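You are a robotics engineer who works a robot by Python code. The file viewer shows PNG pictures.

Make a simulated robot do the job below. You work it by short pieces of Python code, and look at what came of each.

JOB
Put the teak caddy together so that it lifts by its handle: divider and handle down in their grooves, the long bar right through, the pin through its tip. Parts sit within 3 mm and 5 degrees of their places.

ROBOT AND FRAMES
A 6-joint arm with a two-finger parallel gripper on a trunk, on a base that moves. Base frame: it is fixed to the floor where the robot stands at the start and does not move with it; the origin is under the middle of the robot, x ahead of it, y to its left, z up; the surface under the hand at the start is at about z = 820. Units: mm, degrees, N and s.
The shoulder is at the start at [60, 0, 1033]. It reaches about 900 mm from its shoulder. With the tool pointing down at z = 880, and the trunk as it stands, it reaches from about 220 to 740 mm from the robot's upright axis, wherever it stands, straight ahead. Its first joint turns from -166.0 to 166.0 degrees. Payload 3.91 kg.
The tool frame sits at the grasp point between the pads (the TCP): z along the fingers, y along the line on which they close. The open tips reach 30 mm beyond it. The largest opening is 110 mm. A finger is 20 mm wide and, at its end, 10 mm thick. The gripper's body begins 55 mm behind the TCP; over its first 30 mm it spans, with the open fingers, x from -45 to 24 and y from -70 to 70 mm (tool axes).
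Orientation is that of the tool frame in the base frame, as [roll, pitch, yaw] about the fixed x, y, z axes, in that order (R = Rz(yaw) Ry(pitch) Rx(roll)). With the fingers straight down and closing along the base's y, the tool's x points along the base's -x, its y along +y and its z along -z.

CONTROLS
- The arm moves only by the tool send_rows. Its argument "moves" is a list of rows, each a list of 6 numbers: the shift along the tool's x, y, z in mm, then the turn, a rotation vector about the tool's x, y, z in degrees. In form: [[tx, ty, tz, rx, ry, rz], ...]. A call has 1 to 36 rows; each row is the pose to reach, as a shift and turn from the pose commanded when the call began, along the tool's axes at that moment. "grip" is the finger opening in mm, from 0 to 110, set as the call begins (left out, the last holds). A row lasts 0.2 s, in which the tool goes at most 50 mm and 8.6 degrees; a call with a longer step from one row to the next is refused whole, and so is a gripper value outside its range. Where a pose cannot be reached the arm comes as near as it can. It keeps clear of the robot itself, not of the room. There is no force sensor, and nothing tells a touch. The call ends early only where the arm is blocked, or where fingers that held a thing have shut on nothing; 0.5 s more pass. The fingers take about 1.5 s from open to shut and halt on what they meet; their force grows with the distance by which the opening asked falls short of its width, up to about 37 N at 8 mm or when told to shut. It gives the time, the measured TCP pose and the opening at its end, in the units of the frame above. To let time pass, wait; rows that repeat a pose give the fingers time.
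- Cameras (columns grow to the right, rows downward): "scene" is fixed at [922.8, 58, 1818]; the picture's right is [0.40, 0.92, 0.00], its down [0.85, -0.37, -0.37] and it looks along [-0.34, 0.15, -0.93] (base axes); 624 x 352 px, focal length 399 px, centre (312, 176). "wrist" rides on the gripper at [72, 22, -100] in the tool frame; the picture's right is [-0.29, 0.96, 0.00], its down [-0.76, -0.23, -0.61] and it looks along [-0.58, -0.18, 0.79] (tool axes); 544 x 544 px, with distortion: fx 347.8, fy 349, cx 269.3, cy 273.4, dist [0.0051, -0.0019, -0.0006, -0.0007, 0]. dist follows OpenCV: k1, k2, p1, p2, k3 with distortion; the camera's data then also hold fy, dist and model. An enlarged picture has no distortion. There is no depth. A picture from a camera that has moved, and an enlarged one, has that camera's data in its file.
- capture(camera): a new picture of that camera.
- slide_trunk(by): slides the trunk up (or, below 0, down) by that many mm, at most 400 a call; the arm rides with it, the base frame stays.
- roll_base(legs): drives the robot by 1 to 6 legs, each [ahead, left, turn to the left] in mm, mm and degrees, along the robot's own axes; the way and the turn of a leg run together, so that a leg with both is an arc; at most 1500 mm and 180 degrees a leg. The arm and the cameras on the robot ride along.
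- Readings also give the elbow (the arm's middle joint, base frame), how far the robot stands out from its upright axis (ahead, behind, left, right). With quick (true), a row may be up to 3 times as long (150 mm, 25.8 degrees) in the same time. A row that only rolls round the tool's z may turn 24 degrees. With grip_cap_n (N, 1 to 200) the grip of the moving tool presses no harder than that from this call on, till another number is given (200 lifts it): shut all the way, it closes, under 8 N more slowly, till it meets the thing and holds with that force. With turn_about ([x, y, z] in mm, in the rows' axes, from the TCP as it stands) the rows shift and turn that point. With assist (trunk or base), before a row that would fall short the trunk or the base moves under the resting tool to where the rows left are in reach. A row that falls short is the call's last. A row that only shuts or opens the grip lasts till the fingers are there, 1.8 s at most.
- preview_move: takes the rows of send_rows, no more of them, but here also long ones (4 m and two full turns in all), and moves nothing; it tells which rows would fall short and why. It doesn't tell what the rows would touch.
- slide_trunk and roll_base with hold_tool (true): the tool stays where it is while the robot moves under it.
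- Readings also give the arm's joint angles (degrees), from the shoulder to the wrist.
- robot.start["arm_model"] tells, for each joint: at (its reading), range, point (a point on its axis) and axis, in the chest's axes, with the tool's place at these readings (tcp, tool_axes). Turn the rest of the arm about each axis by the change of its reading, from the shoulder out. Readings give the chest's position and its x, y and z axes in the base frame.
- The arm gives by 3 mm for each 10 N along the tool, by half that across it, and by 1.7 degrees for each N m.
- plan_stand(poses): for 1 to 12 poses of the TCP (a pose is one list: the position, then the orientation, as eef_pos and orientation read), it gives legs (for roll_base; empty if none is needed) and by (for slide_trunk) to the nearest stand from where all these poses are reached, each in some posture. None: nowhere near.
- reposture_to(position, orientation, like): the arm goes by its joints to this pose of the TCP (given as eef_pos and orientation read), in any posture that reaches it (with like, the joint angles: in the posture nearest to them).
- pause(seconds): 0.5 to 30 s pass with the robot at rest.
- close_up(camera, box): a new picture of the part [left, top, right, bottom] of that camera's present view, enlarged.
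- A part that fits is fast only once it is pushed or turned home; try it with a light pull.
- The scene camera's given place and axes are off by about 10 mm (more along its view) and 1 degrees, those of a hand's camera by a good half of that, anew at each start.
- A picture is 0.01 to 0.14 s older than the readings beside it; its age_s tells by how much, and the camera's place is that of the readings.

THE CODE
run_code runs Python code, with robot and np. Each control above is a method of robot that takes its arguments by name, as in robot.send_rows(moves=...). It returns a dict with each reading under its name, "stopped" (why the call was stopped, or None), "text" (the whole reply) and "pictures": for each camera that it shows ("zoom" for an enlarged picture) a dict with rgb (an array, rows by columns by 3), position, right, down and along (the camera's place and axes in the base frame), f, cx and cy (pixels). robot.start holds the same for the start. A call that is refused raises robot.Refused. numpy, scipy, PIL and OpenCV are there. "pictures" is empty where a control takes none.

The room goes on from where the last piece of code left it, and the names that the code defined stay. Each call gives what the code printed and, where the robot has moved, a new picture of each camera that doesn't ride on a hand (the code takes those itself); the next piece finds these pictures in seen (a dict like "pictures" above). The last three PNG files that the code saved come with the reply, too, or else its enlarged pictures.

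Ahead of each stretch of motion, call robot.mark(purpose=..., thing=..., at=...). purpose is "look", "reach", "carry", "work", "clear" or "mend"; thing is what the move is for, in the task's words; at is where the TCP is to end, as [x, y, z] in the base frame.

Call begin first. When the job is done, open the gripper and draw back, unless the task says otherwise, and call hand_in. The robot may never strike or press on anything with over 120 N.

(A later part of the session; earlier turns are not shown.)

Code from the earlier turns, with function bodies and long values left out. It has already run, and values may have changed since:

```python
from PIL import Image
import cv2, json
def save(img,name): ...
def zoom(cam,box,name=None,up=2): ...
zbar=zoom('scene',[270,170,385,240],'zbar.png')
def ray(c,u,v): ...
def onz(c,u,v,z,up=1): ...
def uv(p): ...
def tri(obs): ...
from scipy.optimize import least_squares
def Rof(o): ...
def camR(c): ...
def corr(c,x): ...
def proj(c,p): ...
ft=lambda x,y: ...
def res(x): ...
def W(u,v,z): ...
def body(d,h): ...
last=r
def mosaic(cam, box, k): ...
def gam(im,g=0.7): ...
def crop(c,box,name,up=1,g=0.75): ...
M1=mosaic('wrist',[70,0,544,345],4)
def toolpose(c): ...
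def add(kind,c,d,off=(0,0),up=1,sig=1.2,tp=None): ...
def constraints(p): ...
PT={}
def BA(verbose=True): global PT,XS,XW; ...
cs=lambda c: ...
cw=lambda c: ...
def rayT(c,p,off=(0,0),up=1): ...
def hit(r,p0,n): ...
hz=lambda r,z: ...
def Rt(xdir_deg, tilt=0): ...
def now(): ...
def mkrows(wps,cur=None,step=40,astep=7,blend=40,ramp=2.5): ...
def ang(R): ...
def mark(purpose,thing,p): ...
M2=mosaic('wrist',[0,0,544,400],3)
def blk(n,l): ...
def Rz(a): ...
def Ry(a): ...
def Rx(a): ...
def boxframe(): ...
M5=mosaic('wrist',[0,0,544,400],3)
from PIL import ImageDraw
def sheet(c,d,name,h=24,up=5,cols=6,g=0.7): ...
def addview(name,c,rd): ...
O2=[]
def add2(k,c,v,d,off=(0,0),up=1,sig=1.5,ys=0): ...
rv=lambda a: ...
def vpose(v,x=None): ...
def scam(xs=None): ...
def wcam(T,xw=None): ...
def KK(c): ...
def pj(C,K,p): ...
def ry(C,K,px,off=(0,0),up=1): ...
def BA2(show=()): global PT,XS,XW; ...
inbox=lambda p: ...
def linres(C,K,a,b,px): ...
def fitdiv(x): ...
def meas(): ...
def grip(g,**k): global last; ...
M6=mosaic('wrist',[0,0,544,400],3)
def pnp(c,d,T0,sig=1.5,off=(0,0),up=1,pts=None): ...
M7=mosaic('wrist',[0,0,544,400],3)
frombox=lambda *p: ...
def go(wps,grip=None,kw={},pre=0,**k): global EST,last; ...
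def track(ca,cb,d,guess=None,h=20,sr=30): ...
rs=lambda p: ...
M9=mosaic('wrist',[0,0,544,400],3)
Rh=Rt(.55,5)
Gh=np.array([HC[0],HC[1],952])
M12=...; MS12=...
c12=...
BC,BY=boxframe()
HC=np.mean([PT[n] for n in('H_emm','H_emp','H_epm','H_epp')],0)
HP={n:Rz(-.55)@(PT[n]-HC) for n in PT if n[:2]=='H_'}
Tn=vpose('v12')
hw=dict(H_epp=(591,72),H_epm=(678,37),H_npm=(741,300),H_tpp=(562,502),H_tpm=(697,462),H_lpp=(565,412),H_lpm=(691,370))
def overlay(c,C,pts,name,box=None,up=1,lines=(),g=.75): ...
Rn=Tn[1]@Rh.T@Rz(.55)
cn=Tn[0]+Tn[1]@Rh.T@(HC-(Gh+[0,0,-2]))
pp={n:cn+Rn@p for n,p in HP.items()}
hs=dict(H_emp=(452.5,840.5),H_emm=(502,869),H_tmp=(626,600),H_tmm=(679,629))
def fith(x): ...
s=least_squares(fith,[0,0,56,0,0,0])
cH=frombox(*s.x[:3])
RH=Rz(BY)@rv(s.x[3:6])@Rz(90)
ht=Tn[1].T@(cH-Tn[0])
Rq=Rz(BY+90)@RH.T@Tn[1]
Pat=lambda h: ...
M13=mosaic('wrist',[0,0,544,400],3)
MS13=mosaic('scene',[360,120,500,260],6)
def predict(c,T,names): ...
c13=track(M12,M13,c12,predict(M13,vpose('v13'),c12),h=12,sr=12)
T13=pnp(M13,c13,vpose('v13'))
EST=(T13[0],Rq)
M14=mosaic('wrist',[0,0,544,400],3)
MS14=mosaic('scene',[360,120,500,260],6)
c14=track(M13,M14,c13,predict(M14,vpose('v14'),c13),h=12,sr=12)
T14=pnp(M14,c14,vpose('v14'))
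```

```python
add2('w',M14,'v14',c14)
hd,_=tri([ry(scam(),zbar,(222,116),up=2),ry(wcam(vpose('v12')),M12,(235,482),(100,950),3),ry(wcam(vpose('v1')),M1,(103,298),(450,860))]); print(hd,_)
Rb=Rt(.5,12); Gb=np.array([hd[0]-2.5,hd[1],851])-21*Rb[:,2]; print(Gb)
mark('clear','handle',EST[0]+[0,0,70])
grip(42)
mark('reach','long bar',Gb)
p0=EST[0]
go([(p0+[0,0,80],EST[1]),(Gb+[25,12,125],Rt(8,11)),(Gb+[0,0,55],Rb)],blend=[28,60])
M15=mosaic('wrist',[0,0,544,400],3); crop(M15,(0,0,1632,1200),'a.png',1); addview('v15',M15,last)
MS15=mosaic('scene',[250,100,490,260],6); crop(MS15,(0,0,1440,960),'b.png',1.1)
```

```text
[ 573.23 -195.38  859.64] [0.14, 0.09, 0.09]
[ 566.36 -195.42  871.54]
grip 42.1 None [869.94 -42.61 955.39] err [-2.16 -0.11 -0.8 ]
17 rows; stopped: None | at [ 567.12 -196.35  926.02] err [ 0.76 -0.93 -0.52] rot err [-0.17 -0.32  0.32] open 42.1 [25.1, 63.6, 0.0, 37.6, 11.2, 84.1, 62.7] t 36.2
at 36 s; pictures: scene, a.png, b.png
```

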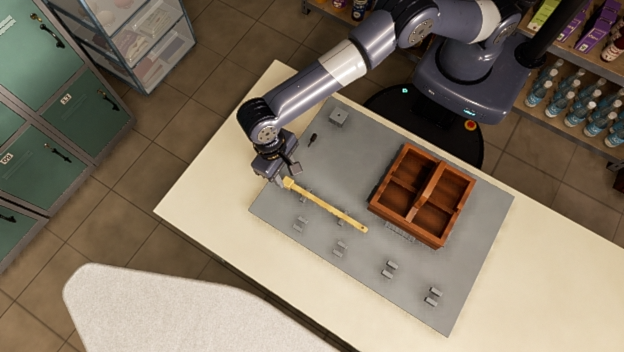

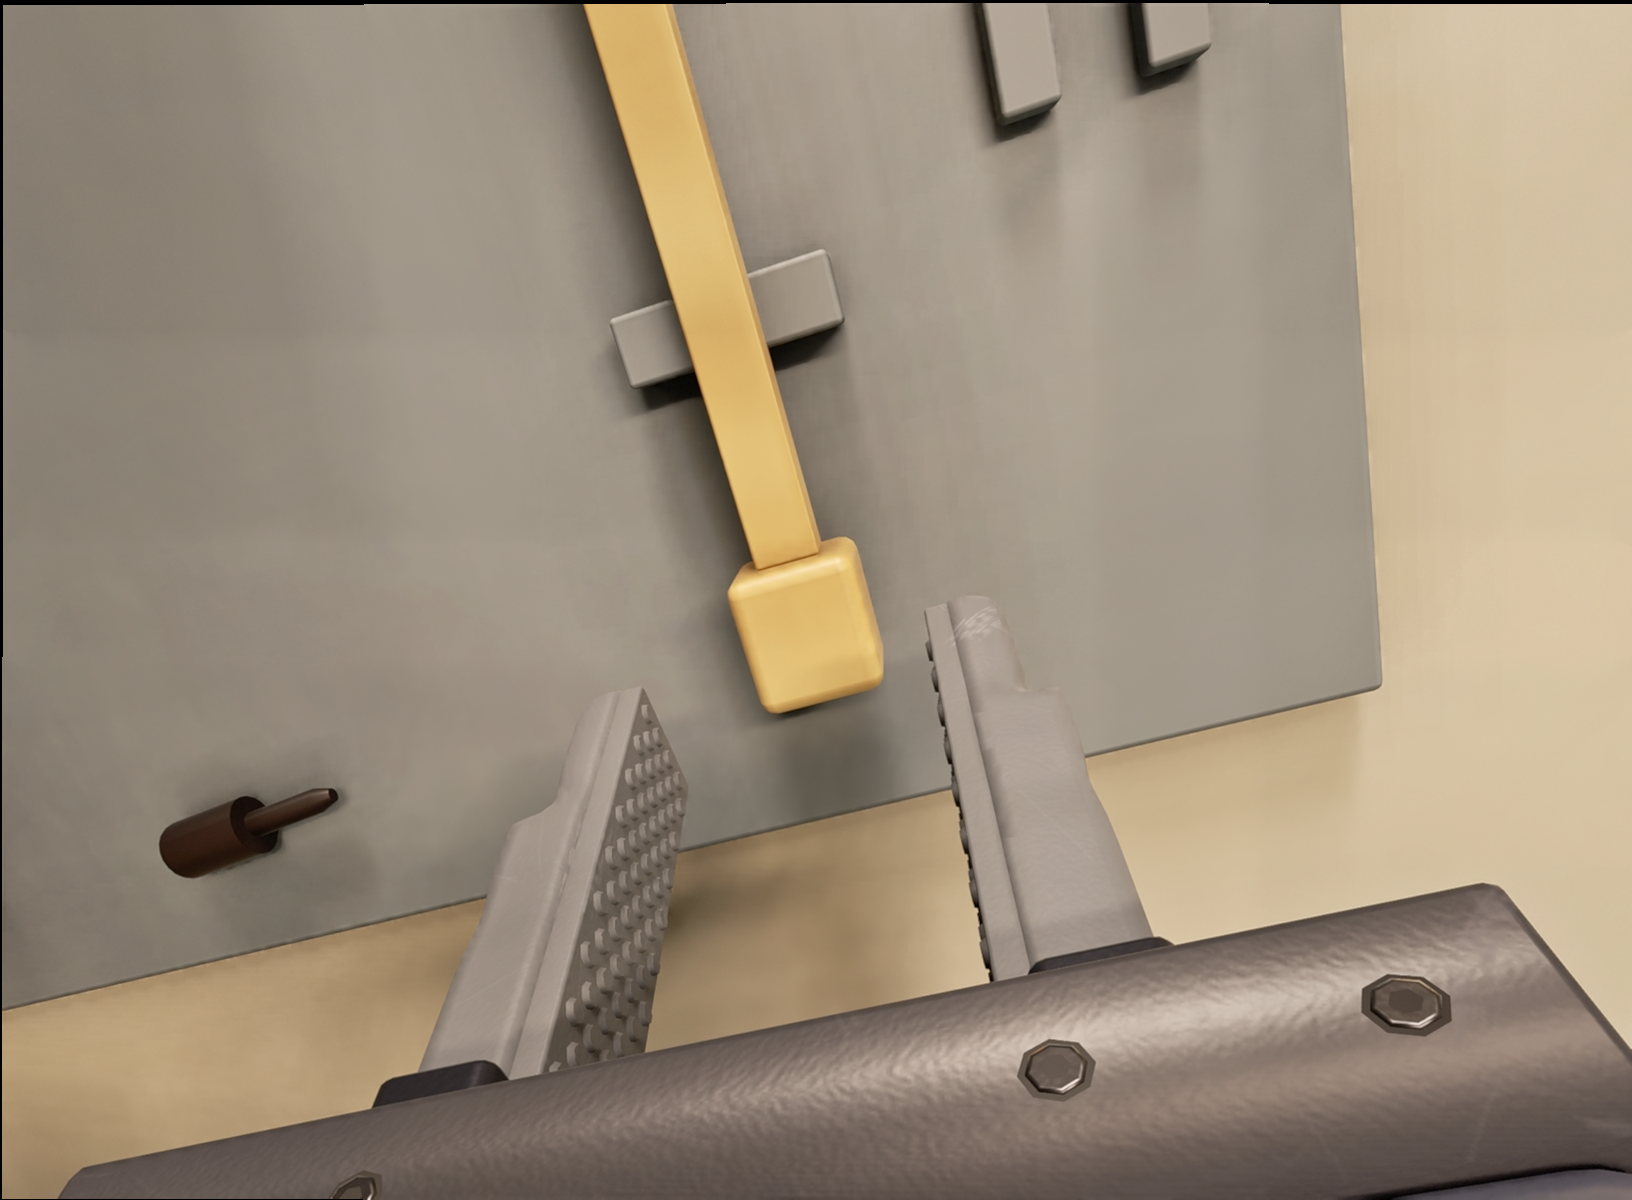

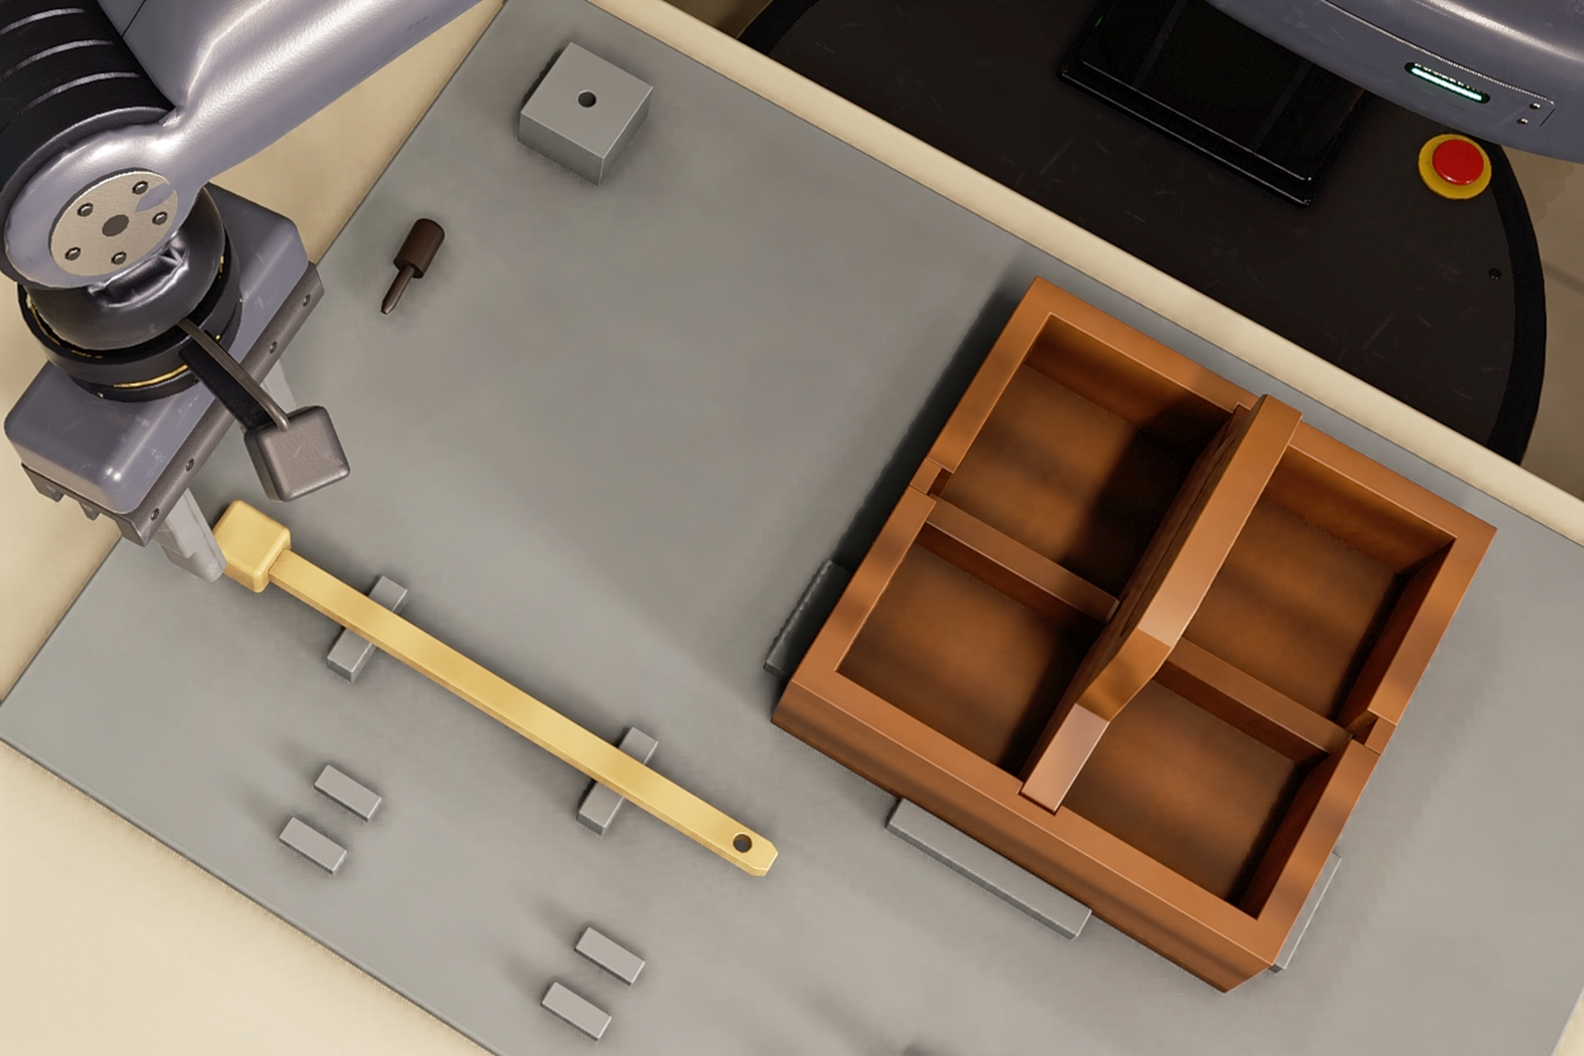

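```python
c15=dict(m_mm=(1382,687),kC_mp=(1003,116),kC_mm=(1061,95),kD_mp=(1153,66),kD_mm=(1211,45),r1=(610,319),r1mp=(632,388),r1pm=(826,249),r1mm=(839,321),ptip=(333,795))
add2('w',M15,'v15',c15,sig=1.8)
add2('s',MS15,None,dict(r1mp=(383,574),r1=(408,590),r1pm=(351,669),r1mm=(327,655),ptip=(385,311)),up=1.1,sig=1.2)
add2('w',M12,'v12',dict(r1mp=(531,216),r1=(612,194)),(100,950),3); add2('w',M1,'v1',dict(ptip=(610,779)),(0,380),1.5)
add2('s',MS15,'v15',dict(T_f1=(306,299),T_f2=(273,346),T_f3=(189,464),T_f4=(155,513)),up=1.1,sig=1.2); add2('w',M15,'v15',dict(T_f3=(1056,1069),T_f4=(1406,1004)),sig=4)
for i in '1234': PT['T_f'+i]=PT['T_s'+i]*[-1,1,1]
constraints0=constraints
def constraints(p): return constraints0(p)+[a for i in '1234' for a in (p['T_f'+i]-p['T_s'+i]*[-1,1,1])/.4]
BA2(('r1','r2','pt','bar','m_','T_f')); BC,BY=boxframe(); print(BC,BY)
def edgepts(c,C,a,b,n=25,w=5,chan=None):
    pa,pb=pj(C,c,a),pj(C,c,b); d=(pb-pa)/np.linalg.norm(pb-pa); nn=np.array([-d[1],d[0]]); out=[]
    im=c['rgb'].astype(np.float32); H_,W_=im.shape[:2]; ss=np.arange(-w-1,w+1.01,.25)
    for t in np.linspace(0,1,n):
        p=pj(C,c,a+(b-a)*t)
        if not(14<p[0]<W_-14 and 14<p[1]<H_-14): continue
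        G=p-.5+ss[:,None,None]*nn+np.arange(-4,5)[None,:,None]*d
        pr=cv2.remap(im,G[...,0].astype(np.float32),G[...,1].astype(np.float32),cv2.INTER_LINEAR).mean(1)
        g=np.linalg.norm(pr[8:]-pr[:-8],axis=1); j=g.argmax()
        if g[j]>8 and 0<j<len(g)-1: out.append(p+nn*ss[j+4])
    return np.array(out).reshape(-1,2)
def edgefit(segs,x0,prior,ws=(8,4,3)):
    x=np.array(x0,float)
    for w in ws:
        E=[edgepts(c,C,a,b,w=w) for c,C,a,b in segs(x)]
        def parts(x):
            o=[]
            for (c,C,a,b),e in zip(segs(x),E):
                pa,pb=pj(C,c,a),pj(C,c,b); d=(pb-pa)/np.linalg.norm(pb-pa); o.append((e-pa)@[-d[1],d[0]])
            return o
        s=least_squares(lambda x:np.r_[np.concatenate(parts(x))/3,prior(x)],x,loss='soft_l1',f_scale=.5); x=s.x
    print('edges',[(len(p),round(float(np.median(p)),1) if len(p) else None) for p in parts(x)]); return x
VC=lambda v:wcam(vpose(v))
def barsegs(x):
    o=x[:3];R=Rz(x[3])@Ry(x[4]);w,h=x[5:7];X=lambda *p:o+R@np.array(p);L=[]
    def add(c,C,y,z,a,b): L.append((c,C,X(a,y*w,z*h),X(b,y*w,z*h)))
    add(MS15,scam(),1,1,8,210);add(MS15,scam(),-1,-1,8,210)
    add(M1,VC('v1'),1,-1,8,210);add(M1,VC('v1'),-1,1,8,210)
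    add(M12,VC('v12'),1,-1,12,140);add(M12,VC('v12'),-1,1,12,140)
    add(M15,VC('v15'),1,1,5,90)
    add(M2,VC('v2'),1,1,140,210);add(M2,VC('v2'),-1,-1,60,210)
    add(M5,VC('v5'),1,-1,120,210);add(M5,VC('v5'),-1,1,120,210)
    return L
xb=edgefit(barsegs,[584,-195.3,850.6,.55,0,5.5,4.4],lambda x:[(x[0]-584)*10]); print(xb)
C=VC('v15'); print('junction',hz(ry(C,M15,(757,569)),xb[2]+xb[6]),hz(ry(C,M15,(817,554)),xb[2]+xb[6]))
print('head',[hz(ry(C,M15,p),859.3) for p in [(735,615),(757,685),(790,710),(865,692)]])
print('tip',[hz(ry(scam(),MS15,p,up=1.1),xb[2]+xb[6]) for p in [(778,854),(769,868),(770,843),(757,868)]])
crop(M6,(1500,590,1632,740),'a.png',6)
```

```text
XS [ 3.5   1.49 15.45 -1.16  0.56 -0.35] [0.92 0.83 0.95 0.05 0.06 0.04]
XW [ 1.88 -1.5  -9.61  0.2  -0.23 -0.14] [0.18 0.45 0.58 0.05 0.05 0.05]
cost 68.0 rms 0.42
v7 [-0.06 -0.88  0.31  0.02  0.01 -0.01] [891.26 -42.69 877.3 ]
v9 [-0.51  0.08 -0.08 -0.01  0.01 -0.01] [ 951.99 -243.11 1015.14]
v12 [0.35 0.62 0.19 0.02 0.02 0.08] [ 872.28  -41.78 1013.44]
v13 [-0.71  0.38 -0.07  0.01  0.01 -0.02] [872.73 -42.46 998.68]
v14 [-0.09  0.19 -0.12  0.    0.   -0.01] [872.04 -42.11 958.13]
v15 [-0.8  -0.02  0.18 -0.03 -0.01 -0.  ] [ 566.32 -196.37  926.2 ]
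worst [('w', 'v0', 'T_mp', array([-0.58, -2.67])), ('w', 'v2', 'T_mm', array([0.05, 2.4 ])), ('w', 'v1', 'sb_pm', array([ 0.74, -1.29])), ('w', 'v5', 'hp_bp', array([-1.38,  0.39])), ('s', None, 'i_pm', array([-0.85,  1.01]))]
T_f1 [ 22.99 -45.95 -64.16] [0.41 0.35 0.86]
T_f2 [ 22.88 -25.33 -63.94] [0.44 0.35 0.89]
T_f3 [ 22.89  25.18 -63.8 ] [0.43 0.23 0.81]
T_f4 [ 23.21  45.97 -64.09] [0.38 0.24 0.78]
barhole [ 791.61 -193.34  855.55] [0.3  0.25 0.76]
m_mm [ 525.67 -304.82  831.95] [0.57 0.49 0.85]
m_pm [1083.24 -300.27  832.25] [0.53 0.53 0.87]
ptip [560.2  -78.64 839.13] [0.46 0.48 0.99]
r1 [ 633.64 -175.09  845.32] [0.36 0.35 0.89]
r1mm [ 622.41 -214.04  846.31] [0.41 0.43 2.22]
r1mp [ 622.08 -175.09  845.83] [0.39 0.39 0.98]
r1pm [ 633.49 -214.78  849.72] [0.38 0.4  1.97]
r2 [ 744.97 -174.37  845.64] [0.7  0.64 1.36]
[872.43 -42.8  887.5 ] 0.4713863295793855
edges [(25, 0.5), (25, 0.5), (22, 0.8), (25, 0.5), (24, 0.0), (25, 0.0), (24, -0.3), (19, 0.0), (24, -0.1), (25, -0.5), (25, -0.2)]
[ 584.   -195.04  851.1     0.45    0.14    5.95    4.75]
junction [ 586.87 -189.17  855.85] [ 586.64 -200.54  855.85]
head [array([ 580.47, -183.37,  859.3 ]), array([ 566.61, -183.41,  859.3 ]), array([ 560.26, -188.09,  859.3 ]), array([ 560.17, -202.81,  859.3 ])]
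tip [array([ 804.64, -189.96,  855.85]), array([ 804.48, -196.29,  855.85]), array([ 800.1 , -188.  ,  855.85]), array([ 800.79, -198.69,  855.85])]
at 36 s; pictures: a.png
```

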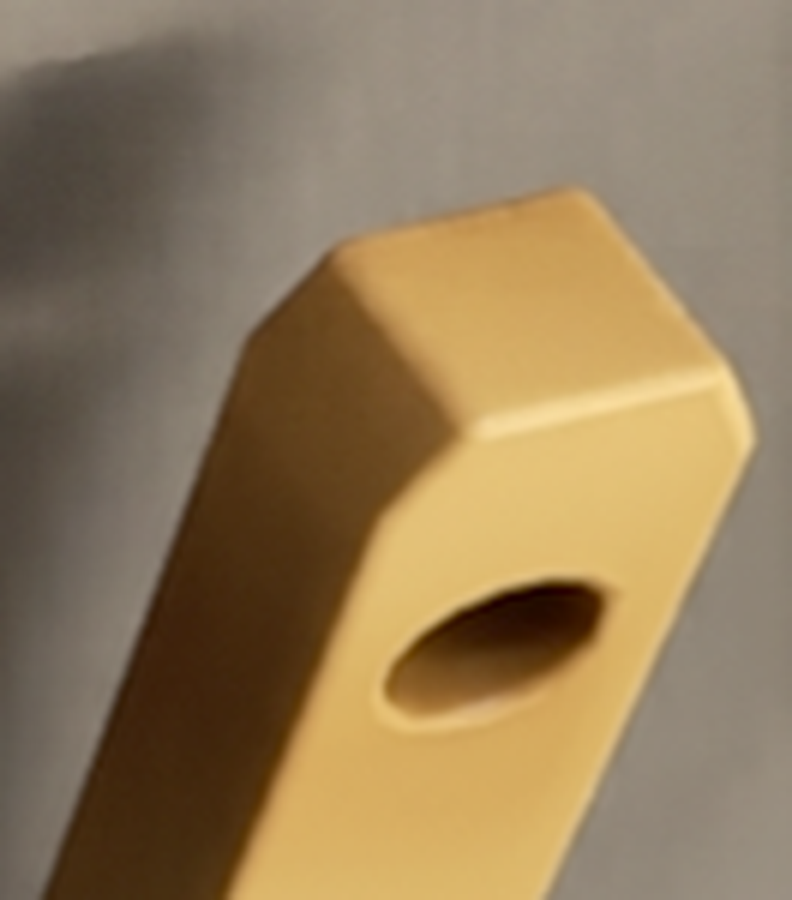

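```python
EST=vpose('v15'); print(ang(EST[1]@Rt(.45,12).T))
Rb=Rt(.45,12); Gb=np.array([571.2,-195.15,851])-23*Rb[:,2]
mark('reach','long bar',Gb)
go([(Gb,Rb)],step=22)
M16=mosaic('wrist',[0,0,544,400],3); addview('v16',M16,last)
c16=track(M15,M16,c15,predict(M16,vpose('v16'),c15),h=14,sr=14); print(c16.keys()); T16=pnp(M16,c16,vpose('v16')); print(T16[0]-Gb,ang(T16[1]@Rb.T))
grip(0)
M17=mosaic('wrist',[0,0,544,400],3); crop(M17,(0,0,1632,1200),'a.png',1); addview('v17',M17,last)
MS17=mosaic('scene',[250,100,490,260],6); crop(MS17,(0,0,1440,960),'b.png',1.1)
```

```text
[-0.21 -0.33  0.37]
4 rows; stopped: None | at [ 566.02 -195.27  872.59] err [-0.4  -0.09 -0.91] rot err [ 0.29 -0.01 -0.09] open 42.1 [25.0, 67.2, 0.0, 39.8, 11.0, 78.6, 62.2] t 37.5
dict_keys(['m_mm', 'kC_mp', 'r1', 'r1mp', 'r1pm', 'r1mm', 'ptip'])
pnp [ 0.07 -0.11  0.9   0.01  0.01 -0.01] rms 0.63
[-0.33 -0.2  -0.01] [ 0.3  -0.   -0.09]
grip 22.5 None [ 566.44 -196.05  873.23] err [ 0.02 -0.86 -0.27]
at 38 s; pictures: scene, a.png, b.png
```

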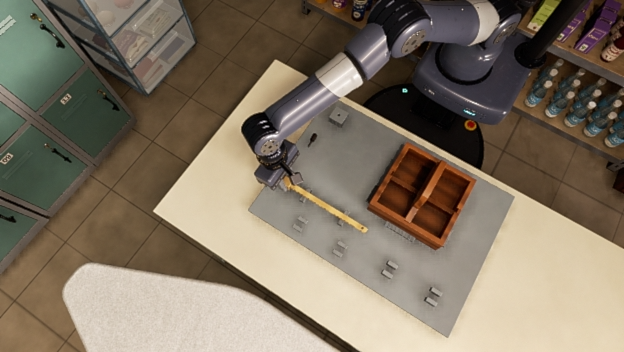

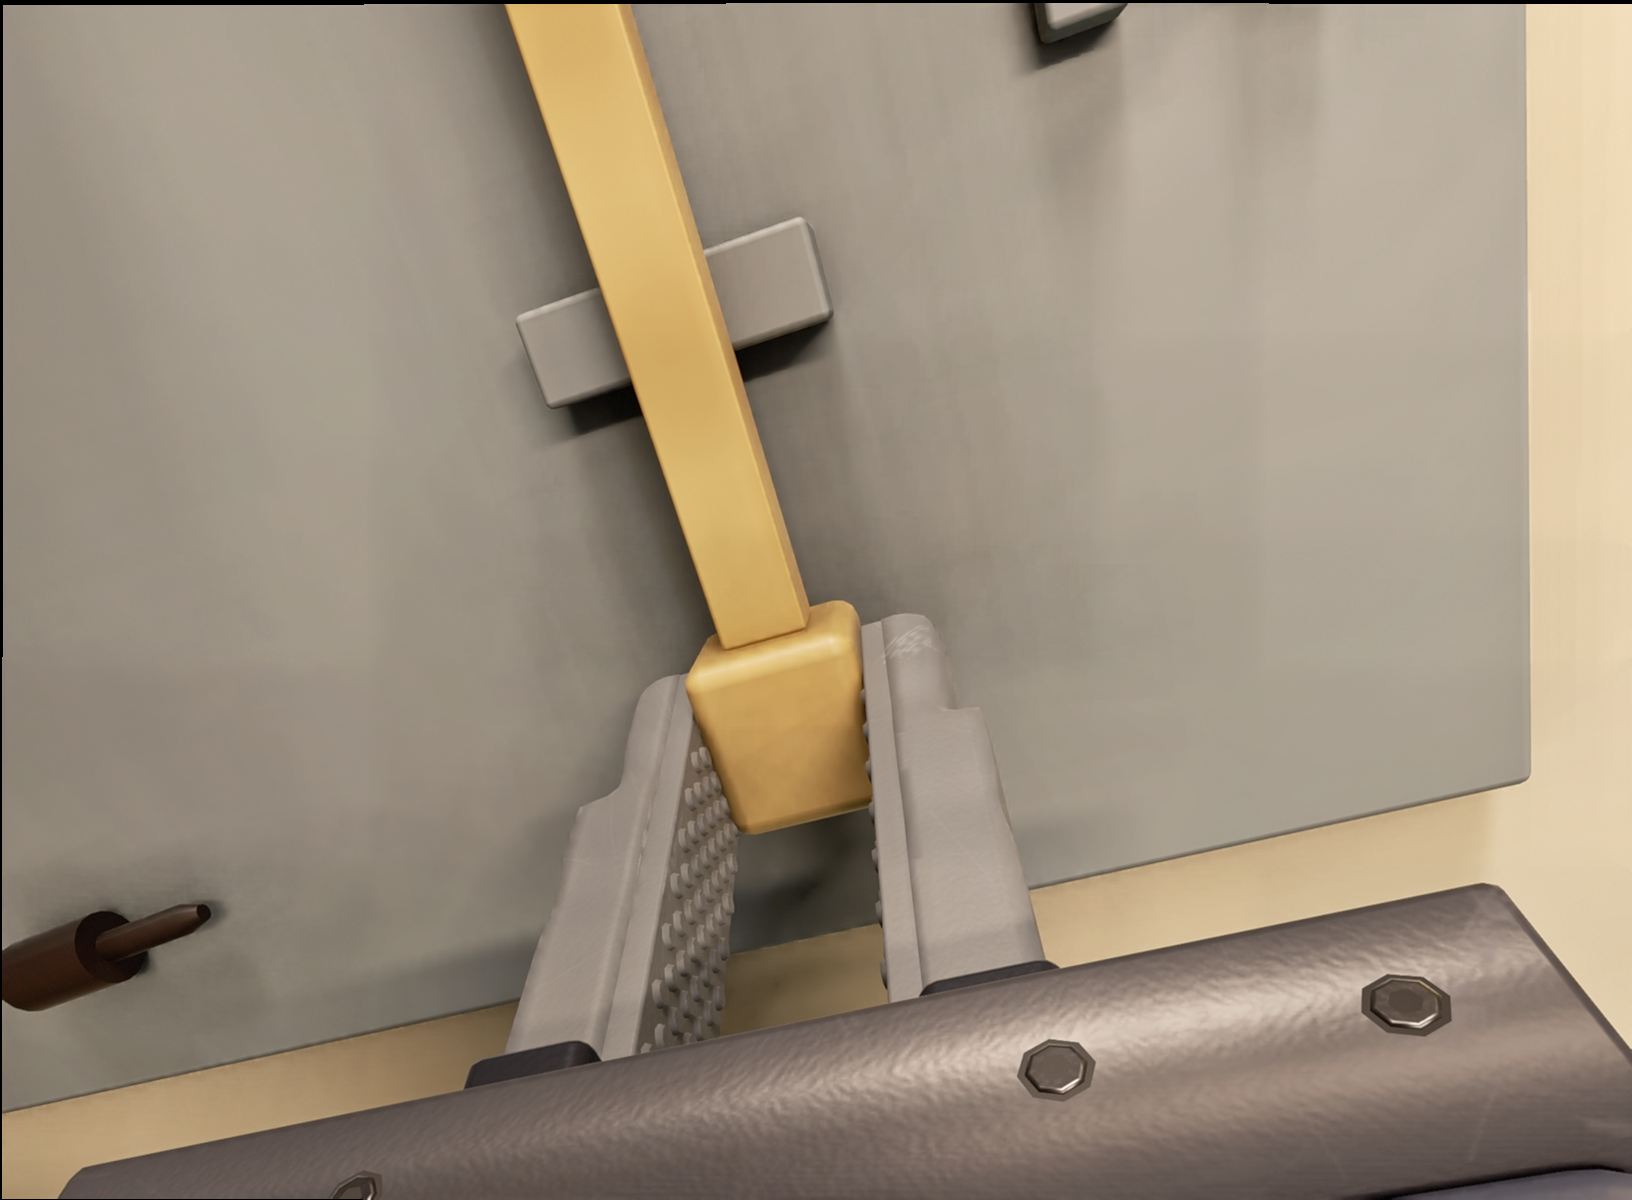

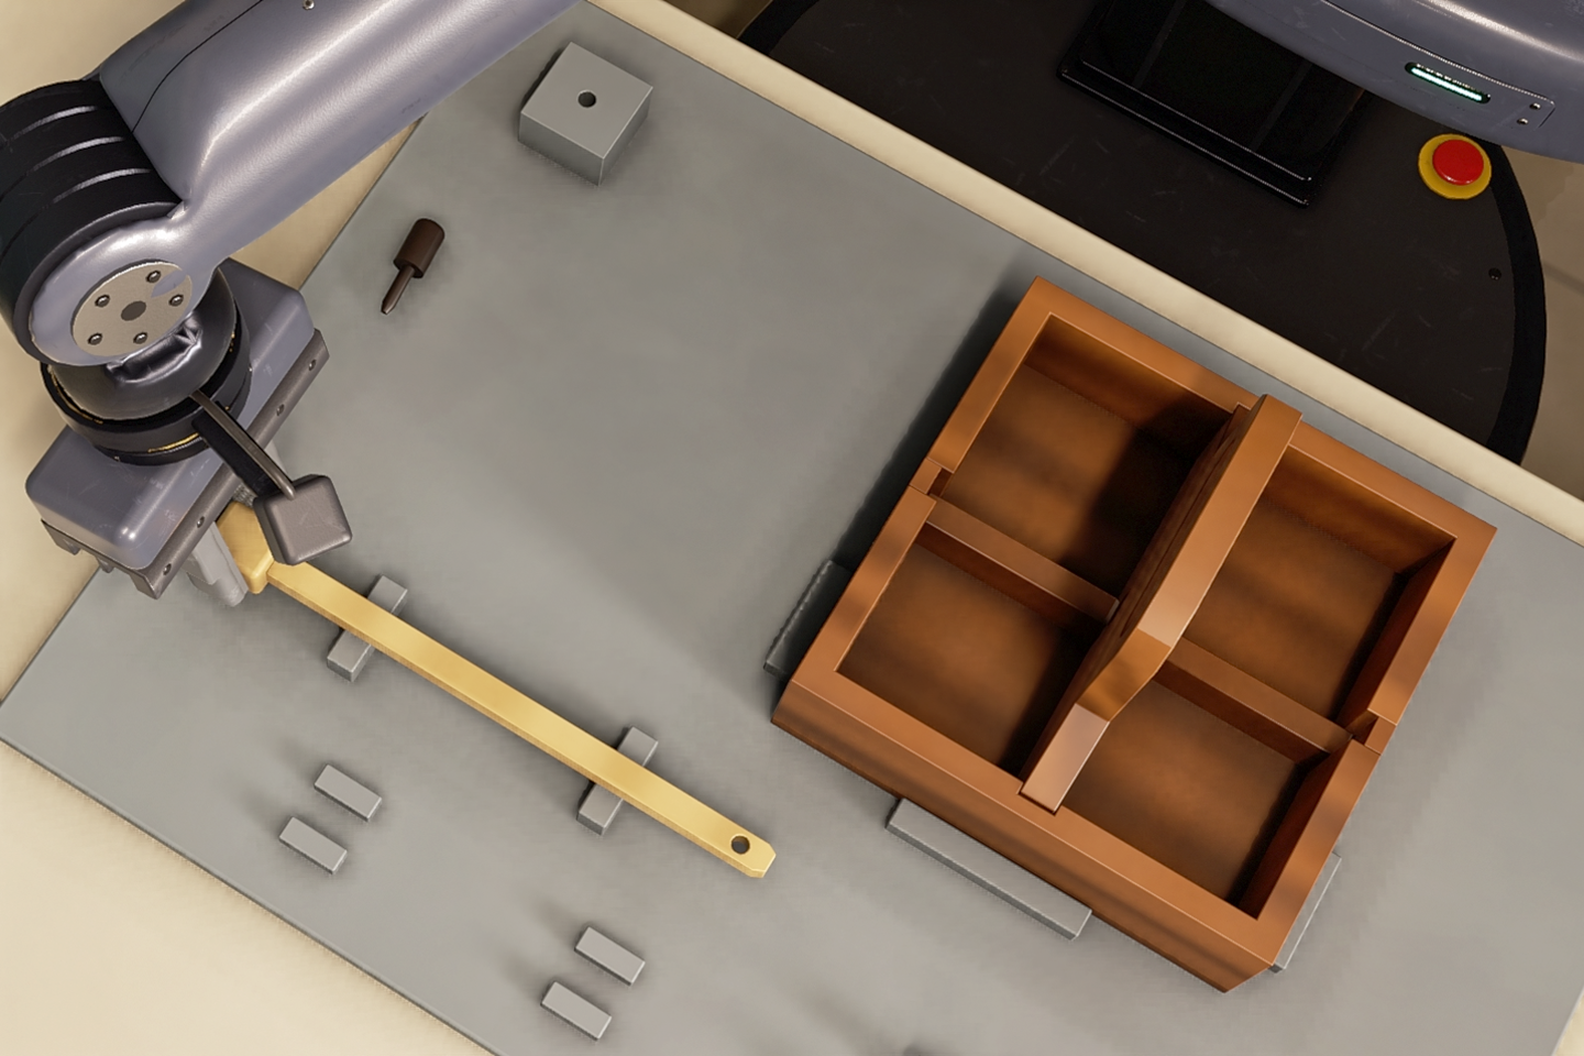

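```python
c17=track(M16,M17,c16,h=14,sr=10)
good=lambda d:{k:v for k,v in d.items() if k not in('r1pm','r1mm')}
add2('w',M16,'v16',good(c16),sig=2); add2('w',M17,'v17',good(c17),sig=2)
add2('s',MS17,'v17',dict(T_f1=(313,364),T_f2=(281,409),T_f3=(201,522),T_f4=(167,569)),up=1.1,sig=1.2)
O2[:]=[o for o in O2 if o['n'] not in('r1pm','r1mm')]
BA2(('pt','bar','r')); BC,BY=boxframe(); print(BC,BY)
xb=edgefit(barsegs,xb,lambda x:[(x[0]-585.5)*10,x[4]/.03]); print(xb)
def barsegs2(x):
    o=x[:3];R=Rz(x[3])@Ry(x[4]);w,h=xb[5:7];X=lambda *p:o+R@np.array(p);L=[]
    def add(c,C,y,z,a,b): L.append((c,C,X(a,y*w,z*h),X(b,y*w,z*h)))
    add(MS17,scam(),1,1,20,210);add(MS17,scam(),-1,-1,8,210);add(M17,VC('v17'),1,1,5,75);add(M17,VC('v17'),-1,-1,8,75)
    return L
xb2=edgefit(barsegs2,xb[:5],lambda x:[(x[0]-585.5)*10,x[4]/.01,(x[2]-xb[2])*50]); print(xb2)
print('hole',hz(ry(scam(),MS15,(742.5,843.5),up=1.1),xb[2]+xb[6]),track(MS15,MS17,dict(h=(675,766.8)),h=12,sr=8))
T17=vpose('v17'); Rbar=Rz(xb2[3]); print('in tool',T17[1].T@(xb2[:3]-T17[0]),(T17[1].T@Rbar[:,0])*219)
for v,c,l in (('v7',M7,[(433,157),(577,101),(410,213),(565,158),(376,298),(553,234)]),):
  for xo in (96.6,96.9):
    print(xo,[inbox(hit(ry(VC(v),c,np.array(p)+.5),frombox(xo,0,0),Rz(BY)[:,0]))[1:] for p in l])
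print([inbox(PT[n]) for n in('o_pp','o_pm','o_mm','o_mp')])
crop(M7,(340,0,680,340),'a.png',3.5); crop(M9,(0,580,200,740),'b.png',6)
```

```text
XS [ 3.45  1.42 15.43 -1.17  0.57 -0.35] [0.91 0.83 0.95 0.05 0.06 0.04]
XW [ 1.88 -1.46 -9.62  0.2  -0.23 -0.14] [0.18 0.44 0.55 0.05 0.05 0.05]
cost 70.8 rms 0.42
v12 [0.35 0.64 0.17 0.02 0.01 0.09] [ 872.28  -41.76 1013.42]
v13 [-0.71  0.39 -0.09  0.01  0.01 -0.02] [872.73 -42.45 998.66]
v14 [-0.09  0.2  -0.15  0.    0.   -0.01] [872.04 -42.1  958.11]
v15 [-0.8  -0.03 -0.02 -0.05 -0.03  0.  ] [ 566.32 -196.38  926.  ]
v16 [ 0.09 -0.18  0.46 -0.   -0.    0.  ] [ 566.11 -195.45  873.04]
v17 [-0.13  0.13  0.04  0.03  0.02 -0.01] [ 566.3  -195.91  873.27]
worst [('w', 'v0', 'T_mp', array([-0.59, -2.71])), ('w', 'v2', 'T_mm', array([0.04, 2.38])), ('w', 'v1', 'sb_pm', array([ 0.73, -1.28])), ('w', 'v5', 'hp_bp', array([-1.37,  0.39])), ('s', None, 'i_pm', array([-0.84,  1.  ]))]
barhole [ 791.61 -193.35  855.53] [0.29 0.24 0.72]
ptip [560.02 -78.69 838.36] [0.37 0.46 0.84]
r1 [ 633.67 -175.11  845.32] [0.28 0.3  0.83]
r1mp [ 622.15 -175.19  845.79] [0.29 0.32 0.9 ]
r2 [ 744.97 -174.37  845.65] [0.69 0.64 1.33]
[872.43 -42.81 887.49] 0.4695944707060315
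edges [(25, 0.5), (25, 0.3), (22, 0.8), (25, 0.8), (23, 0.3), (25, 0.3), (24, -0.5), (19, 0.3), (24, -0.2), (25, -0.5), (25, -0.5)]
[ 585.5  -195.05  850.75    0.46    0.01    5.94    4.73]
edges [(25, 0.2), (25, 0.2), (25, -0.0), (24, -0.1)]
[ 585.5  -195.71  850.75    0.35    0.  ]
hole [ 791.69 -193.6   855.48] {'h': array([673.12, 768.23])}
in tool [14.19 -0.04 25.97] [214.38   0.06  44.72]
96.6 [array([  6.65, -24.72]), array([ -6.18, -24.93]), array([  6.8 , -14.14]), array([ -6.05, -13.56]), array([ 6.9 , -0.77]), array([-6.22, -0.84])]
96.9 [array([  6.27, -23.59]), array([ -6.41, -23.79]), array([  6.41, -13.12]), array([ -6.29, -12.55]), array([6.52, 0.09]), array([-6.45,  0.02])]
[array([96.61, 96.61, -0.03]), array([ 96.64, -96.58,   0.02]), array([-96.81, -96.52,  -0.03]), array([-96.8 ,  96.66,  -0.  ])]
at 38 s; pictures: a.png, b.png
```

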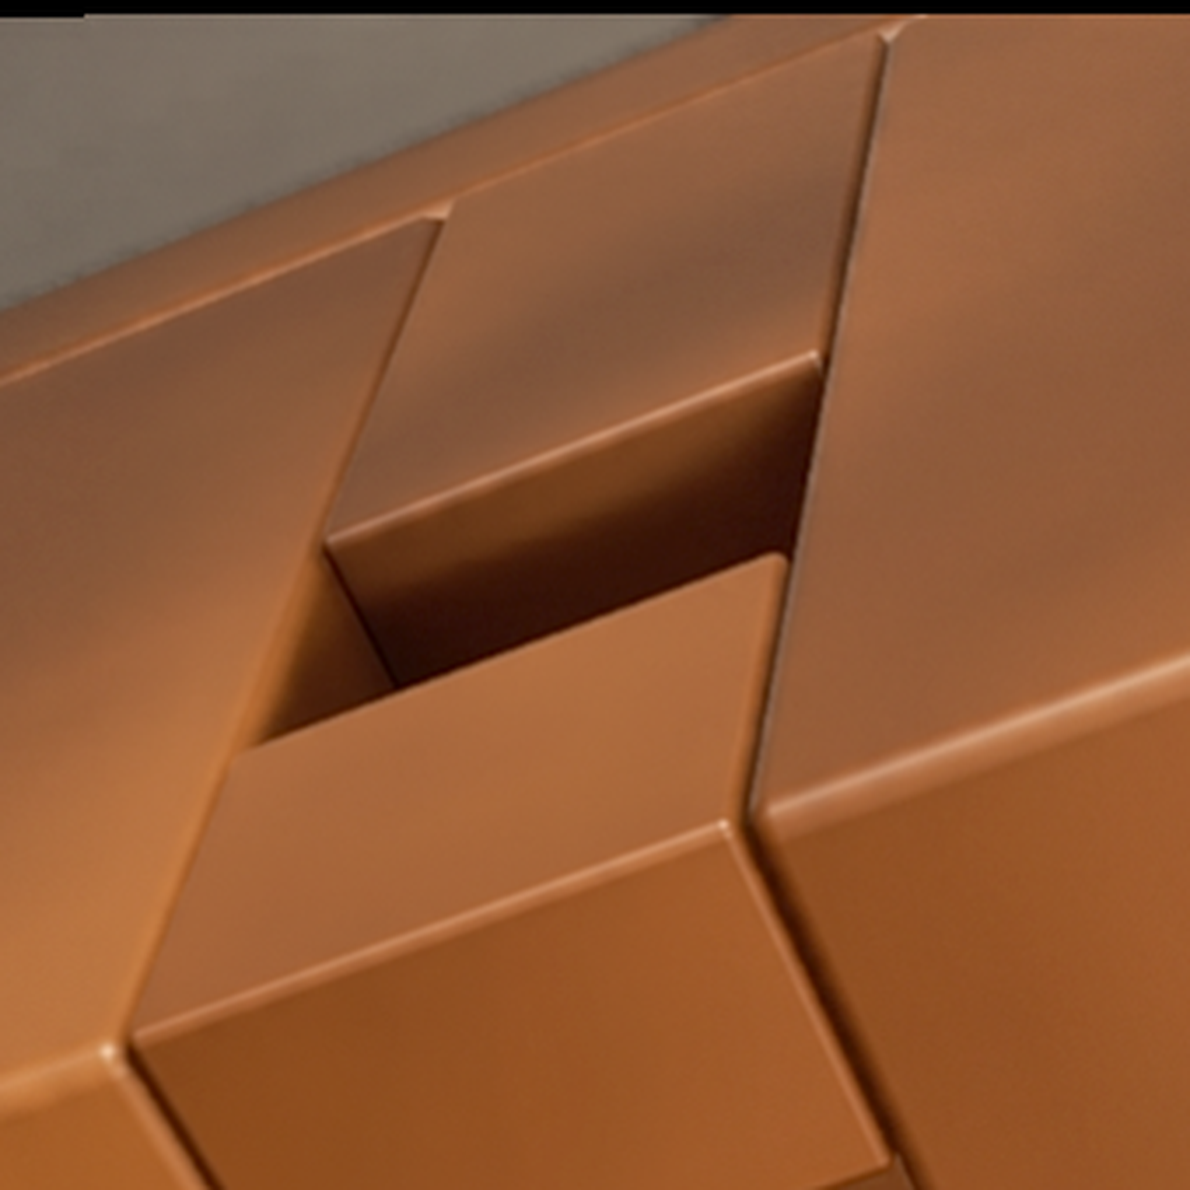

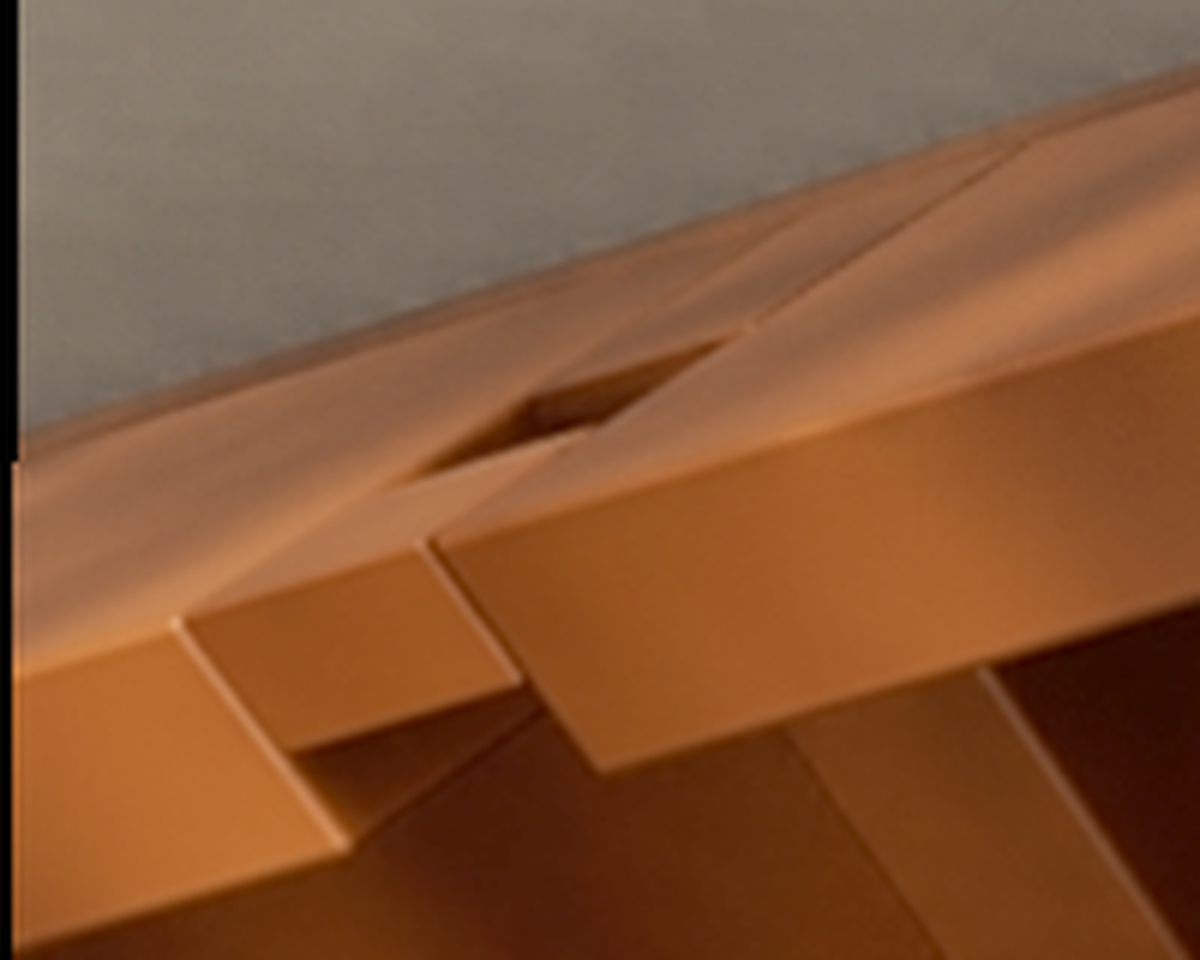

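```python
bo=T17[1].T@(xb2[:3]-T17[0]); bR=T17[1].T@Rbar; BL=219.1
Ri=Rz(BY)@bR.T; print(ang(Ri@Rt(BY,12).T))
Ri=Rt(BY,np.degrees(np.arctan2(bR[2,0],bR[0,0])))
Pb=lambda xt,y=0,z=-18.4:frombox(xt-BL,y,z)-Ri@bo
EST=T17
mark('carry','long bar',Pb(-102))
p0=EST[0]
go([(p0+[-6,0,30],Ri),(Pb(-112,-105,-6),Ri),(Pb(-112,0,-18.4),Ri),(Pb(-102),Ri)],blend=[18,30,9],step=28)
M18=mosaic('wrist',[0,0,544,400],3); crop(M18,(0,0,1632,1200),'a.png',1); addview('v18',M18,last)
MS18=mosaic('scene',[250,70,490,260],6); crop(MS18,(0,0,1440,1140),'b.png',1.1)
```

```text
[0.11 0.22 0.02]
9 rows; stopped: None | at [532.54 -44.94 891.38] err [ 0.39  0.7  -0.23] rot err [ 0.17 -0.06 -0.01] open 22.5 [35.2, 48.6, 0.0, 73.3, 10.4, 65.4, 49.8] t 40.6
at 41 s; pictures: scene, a.png, b.png
```

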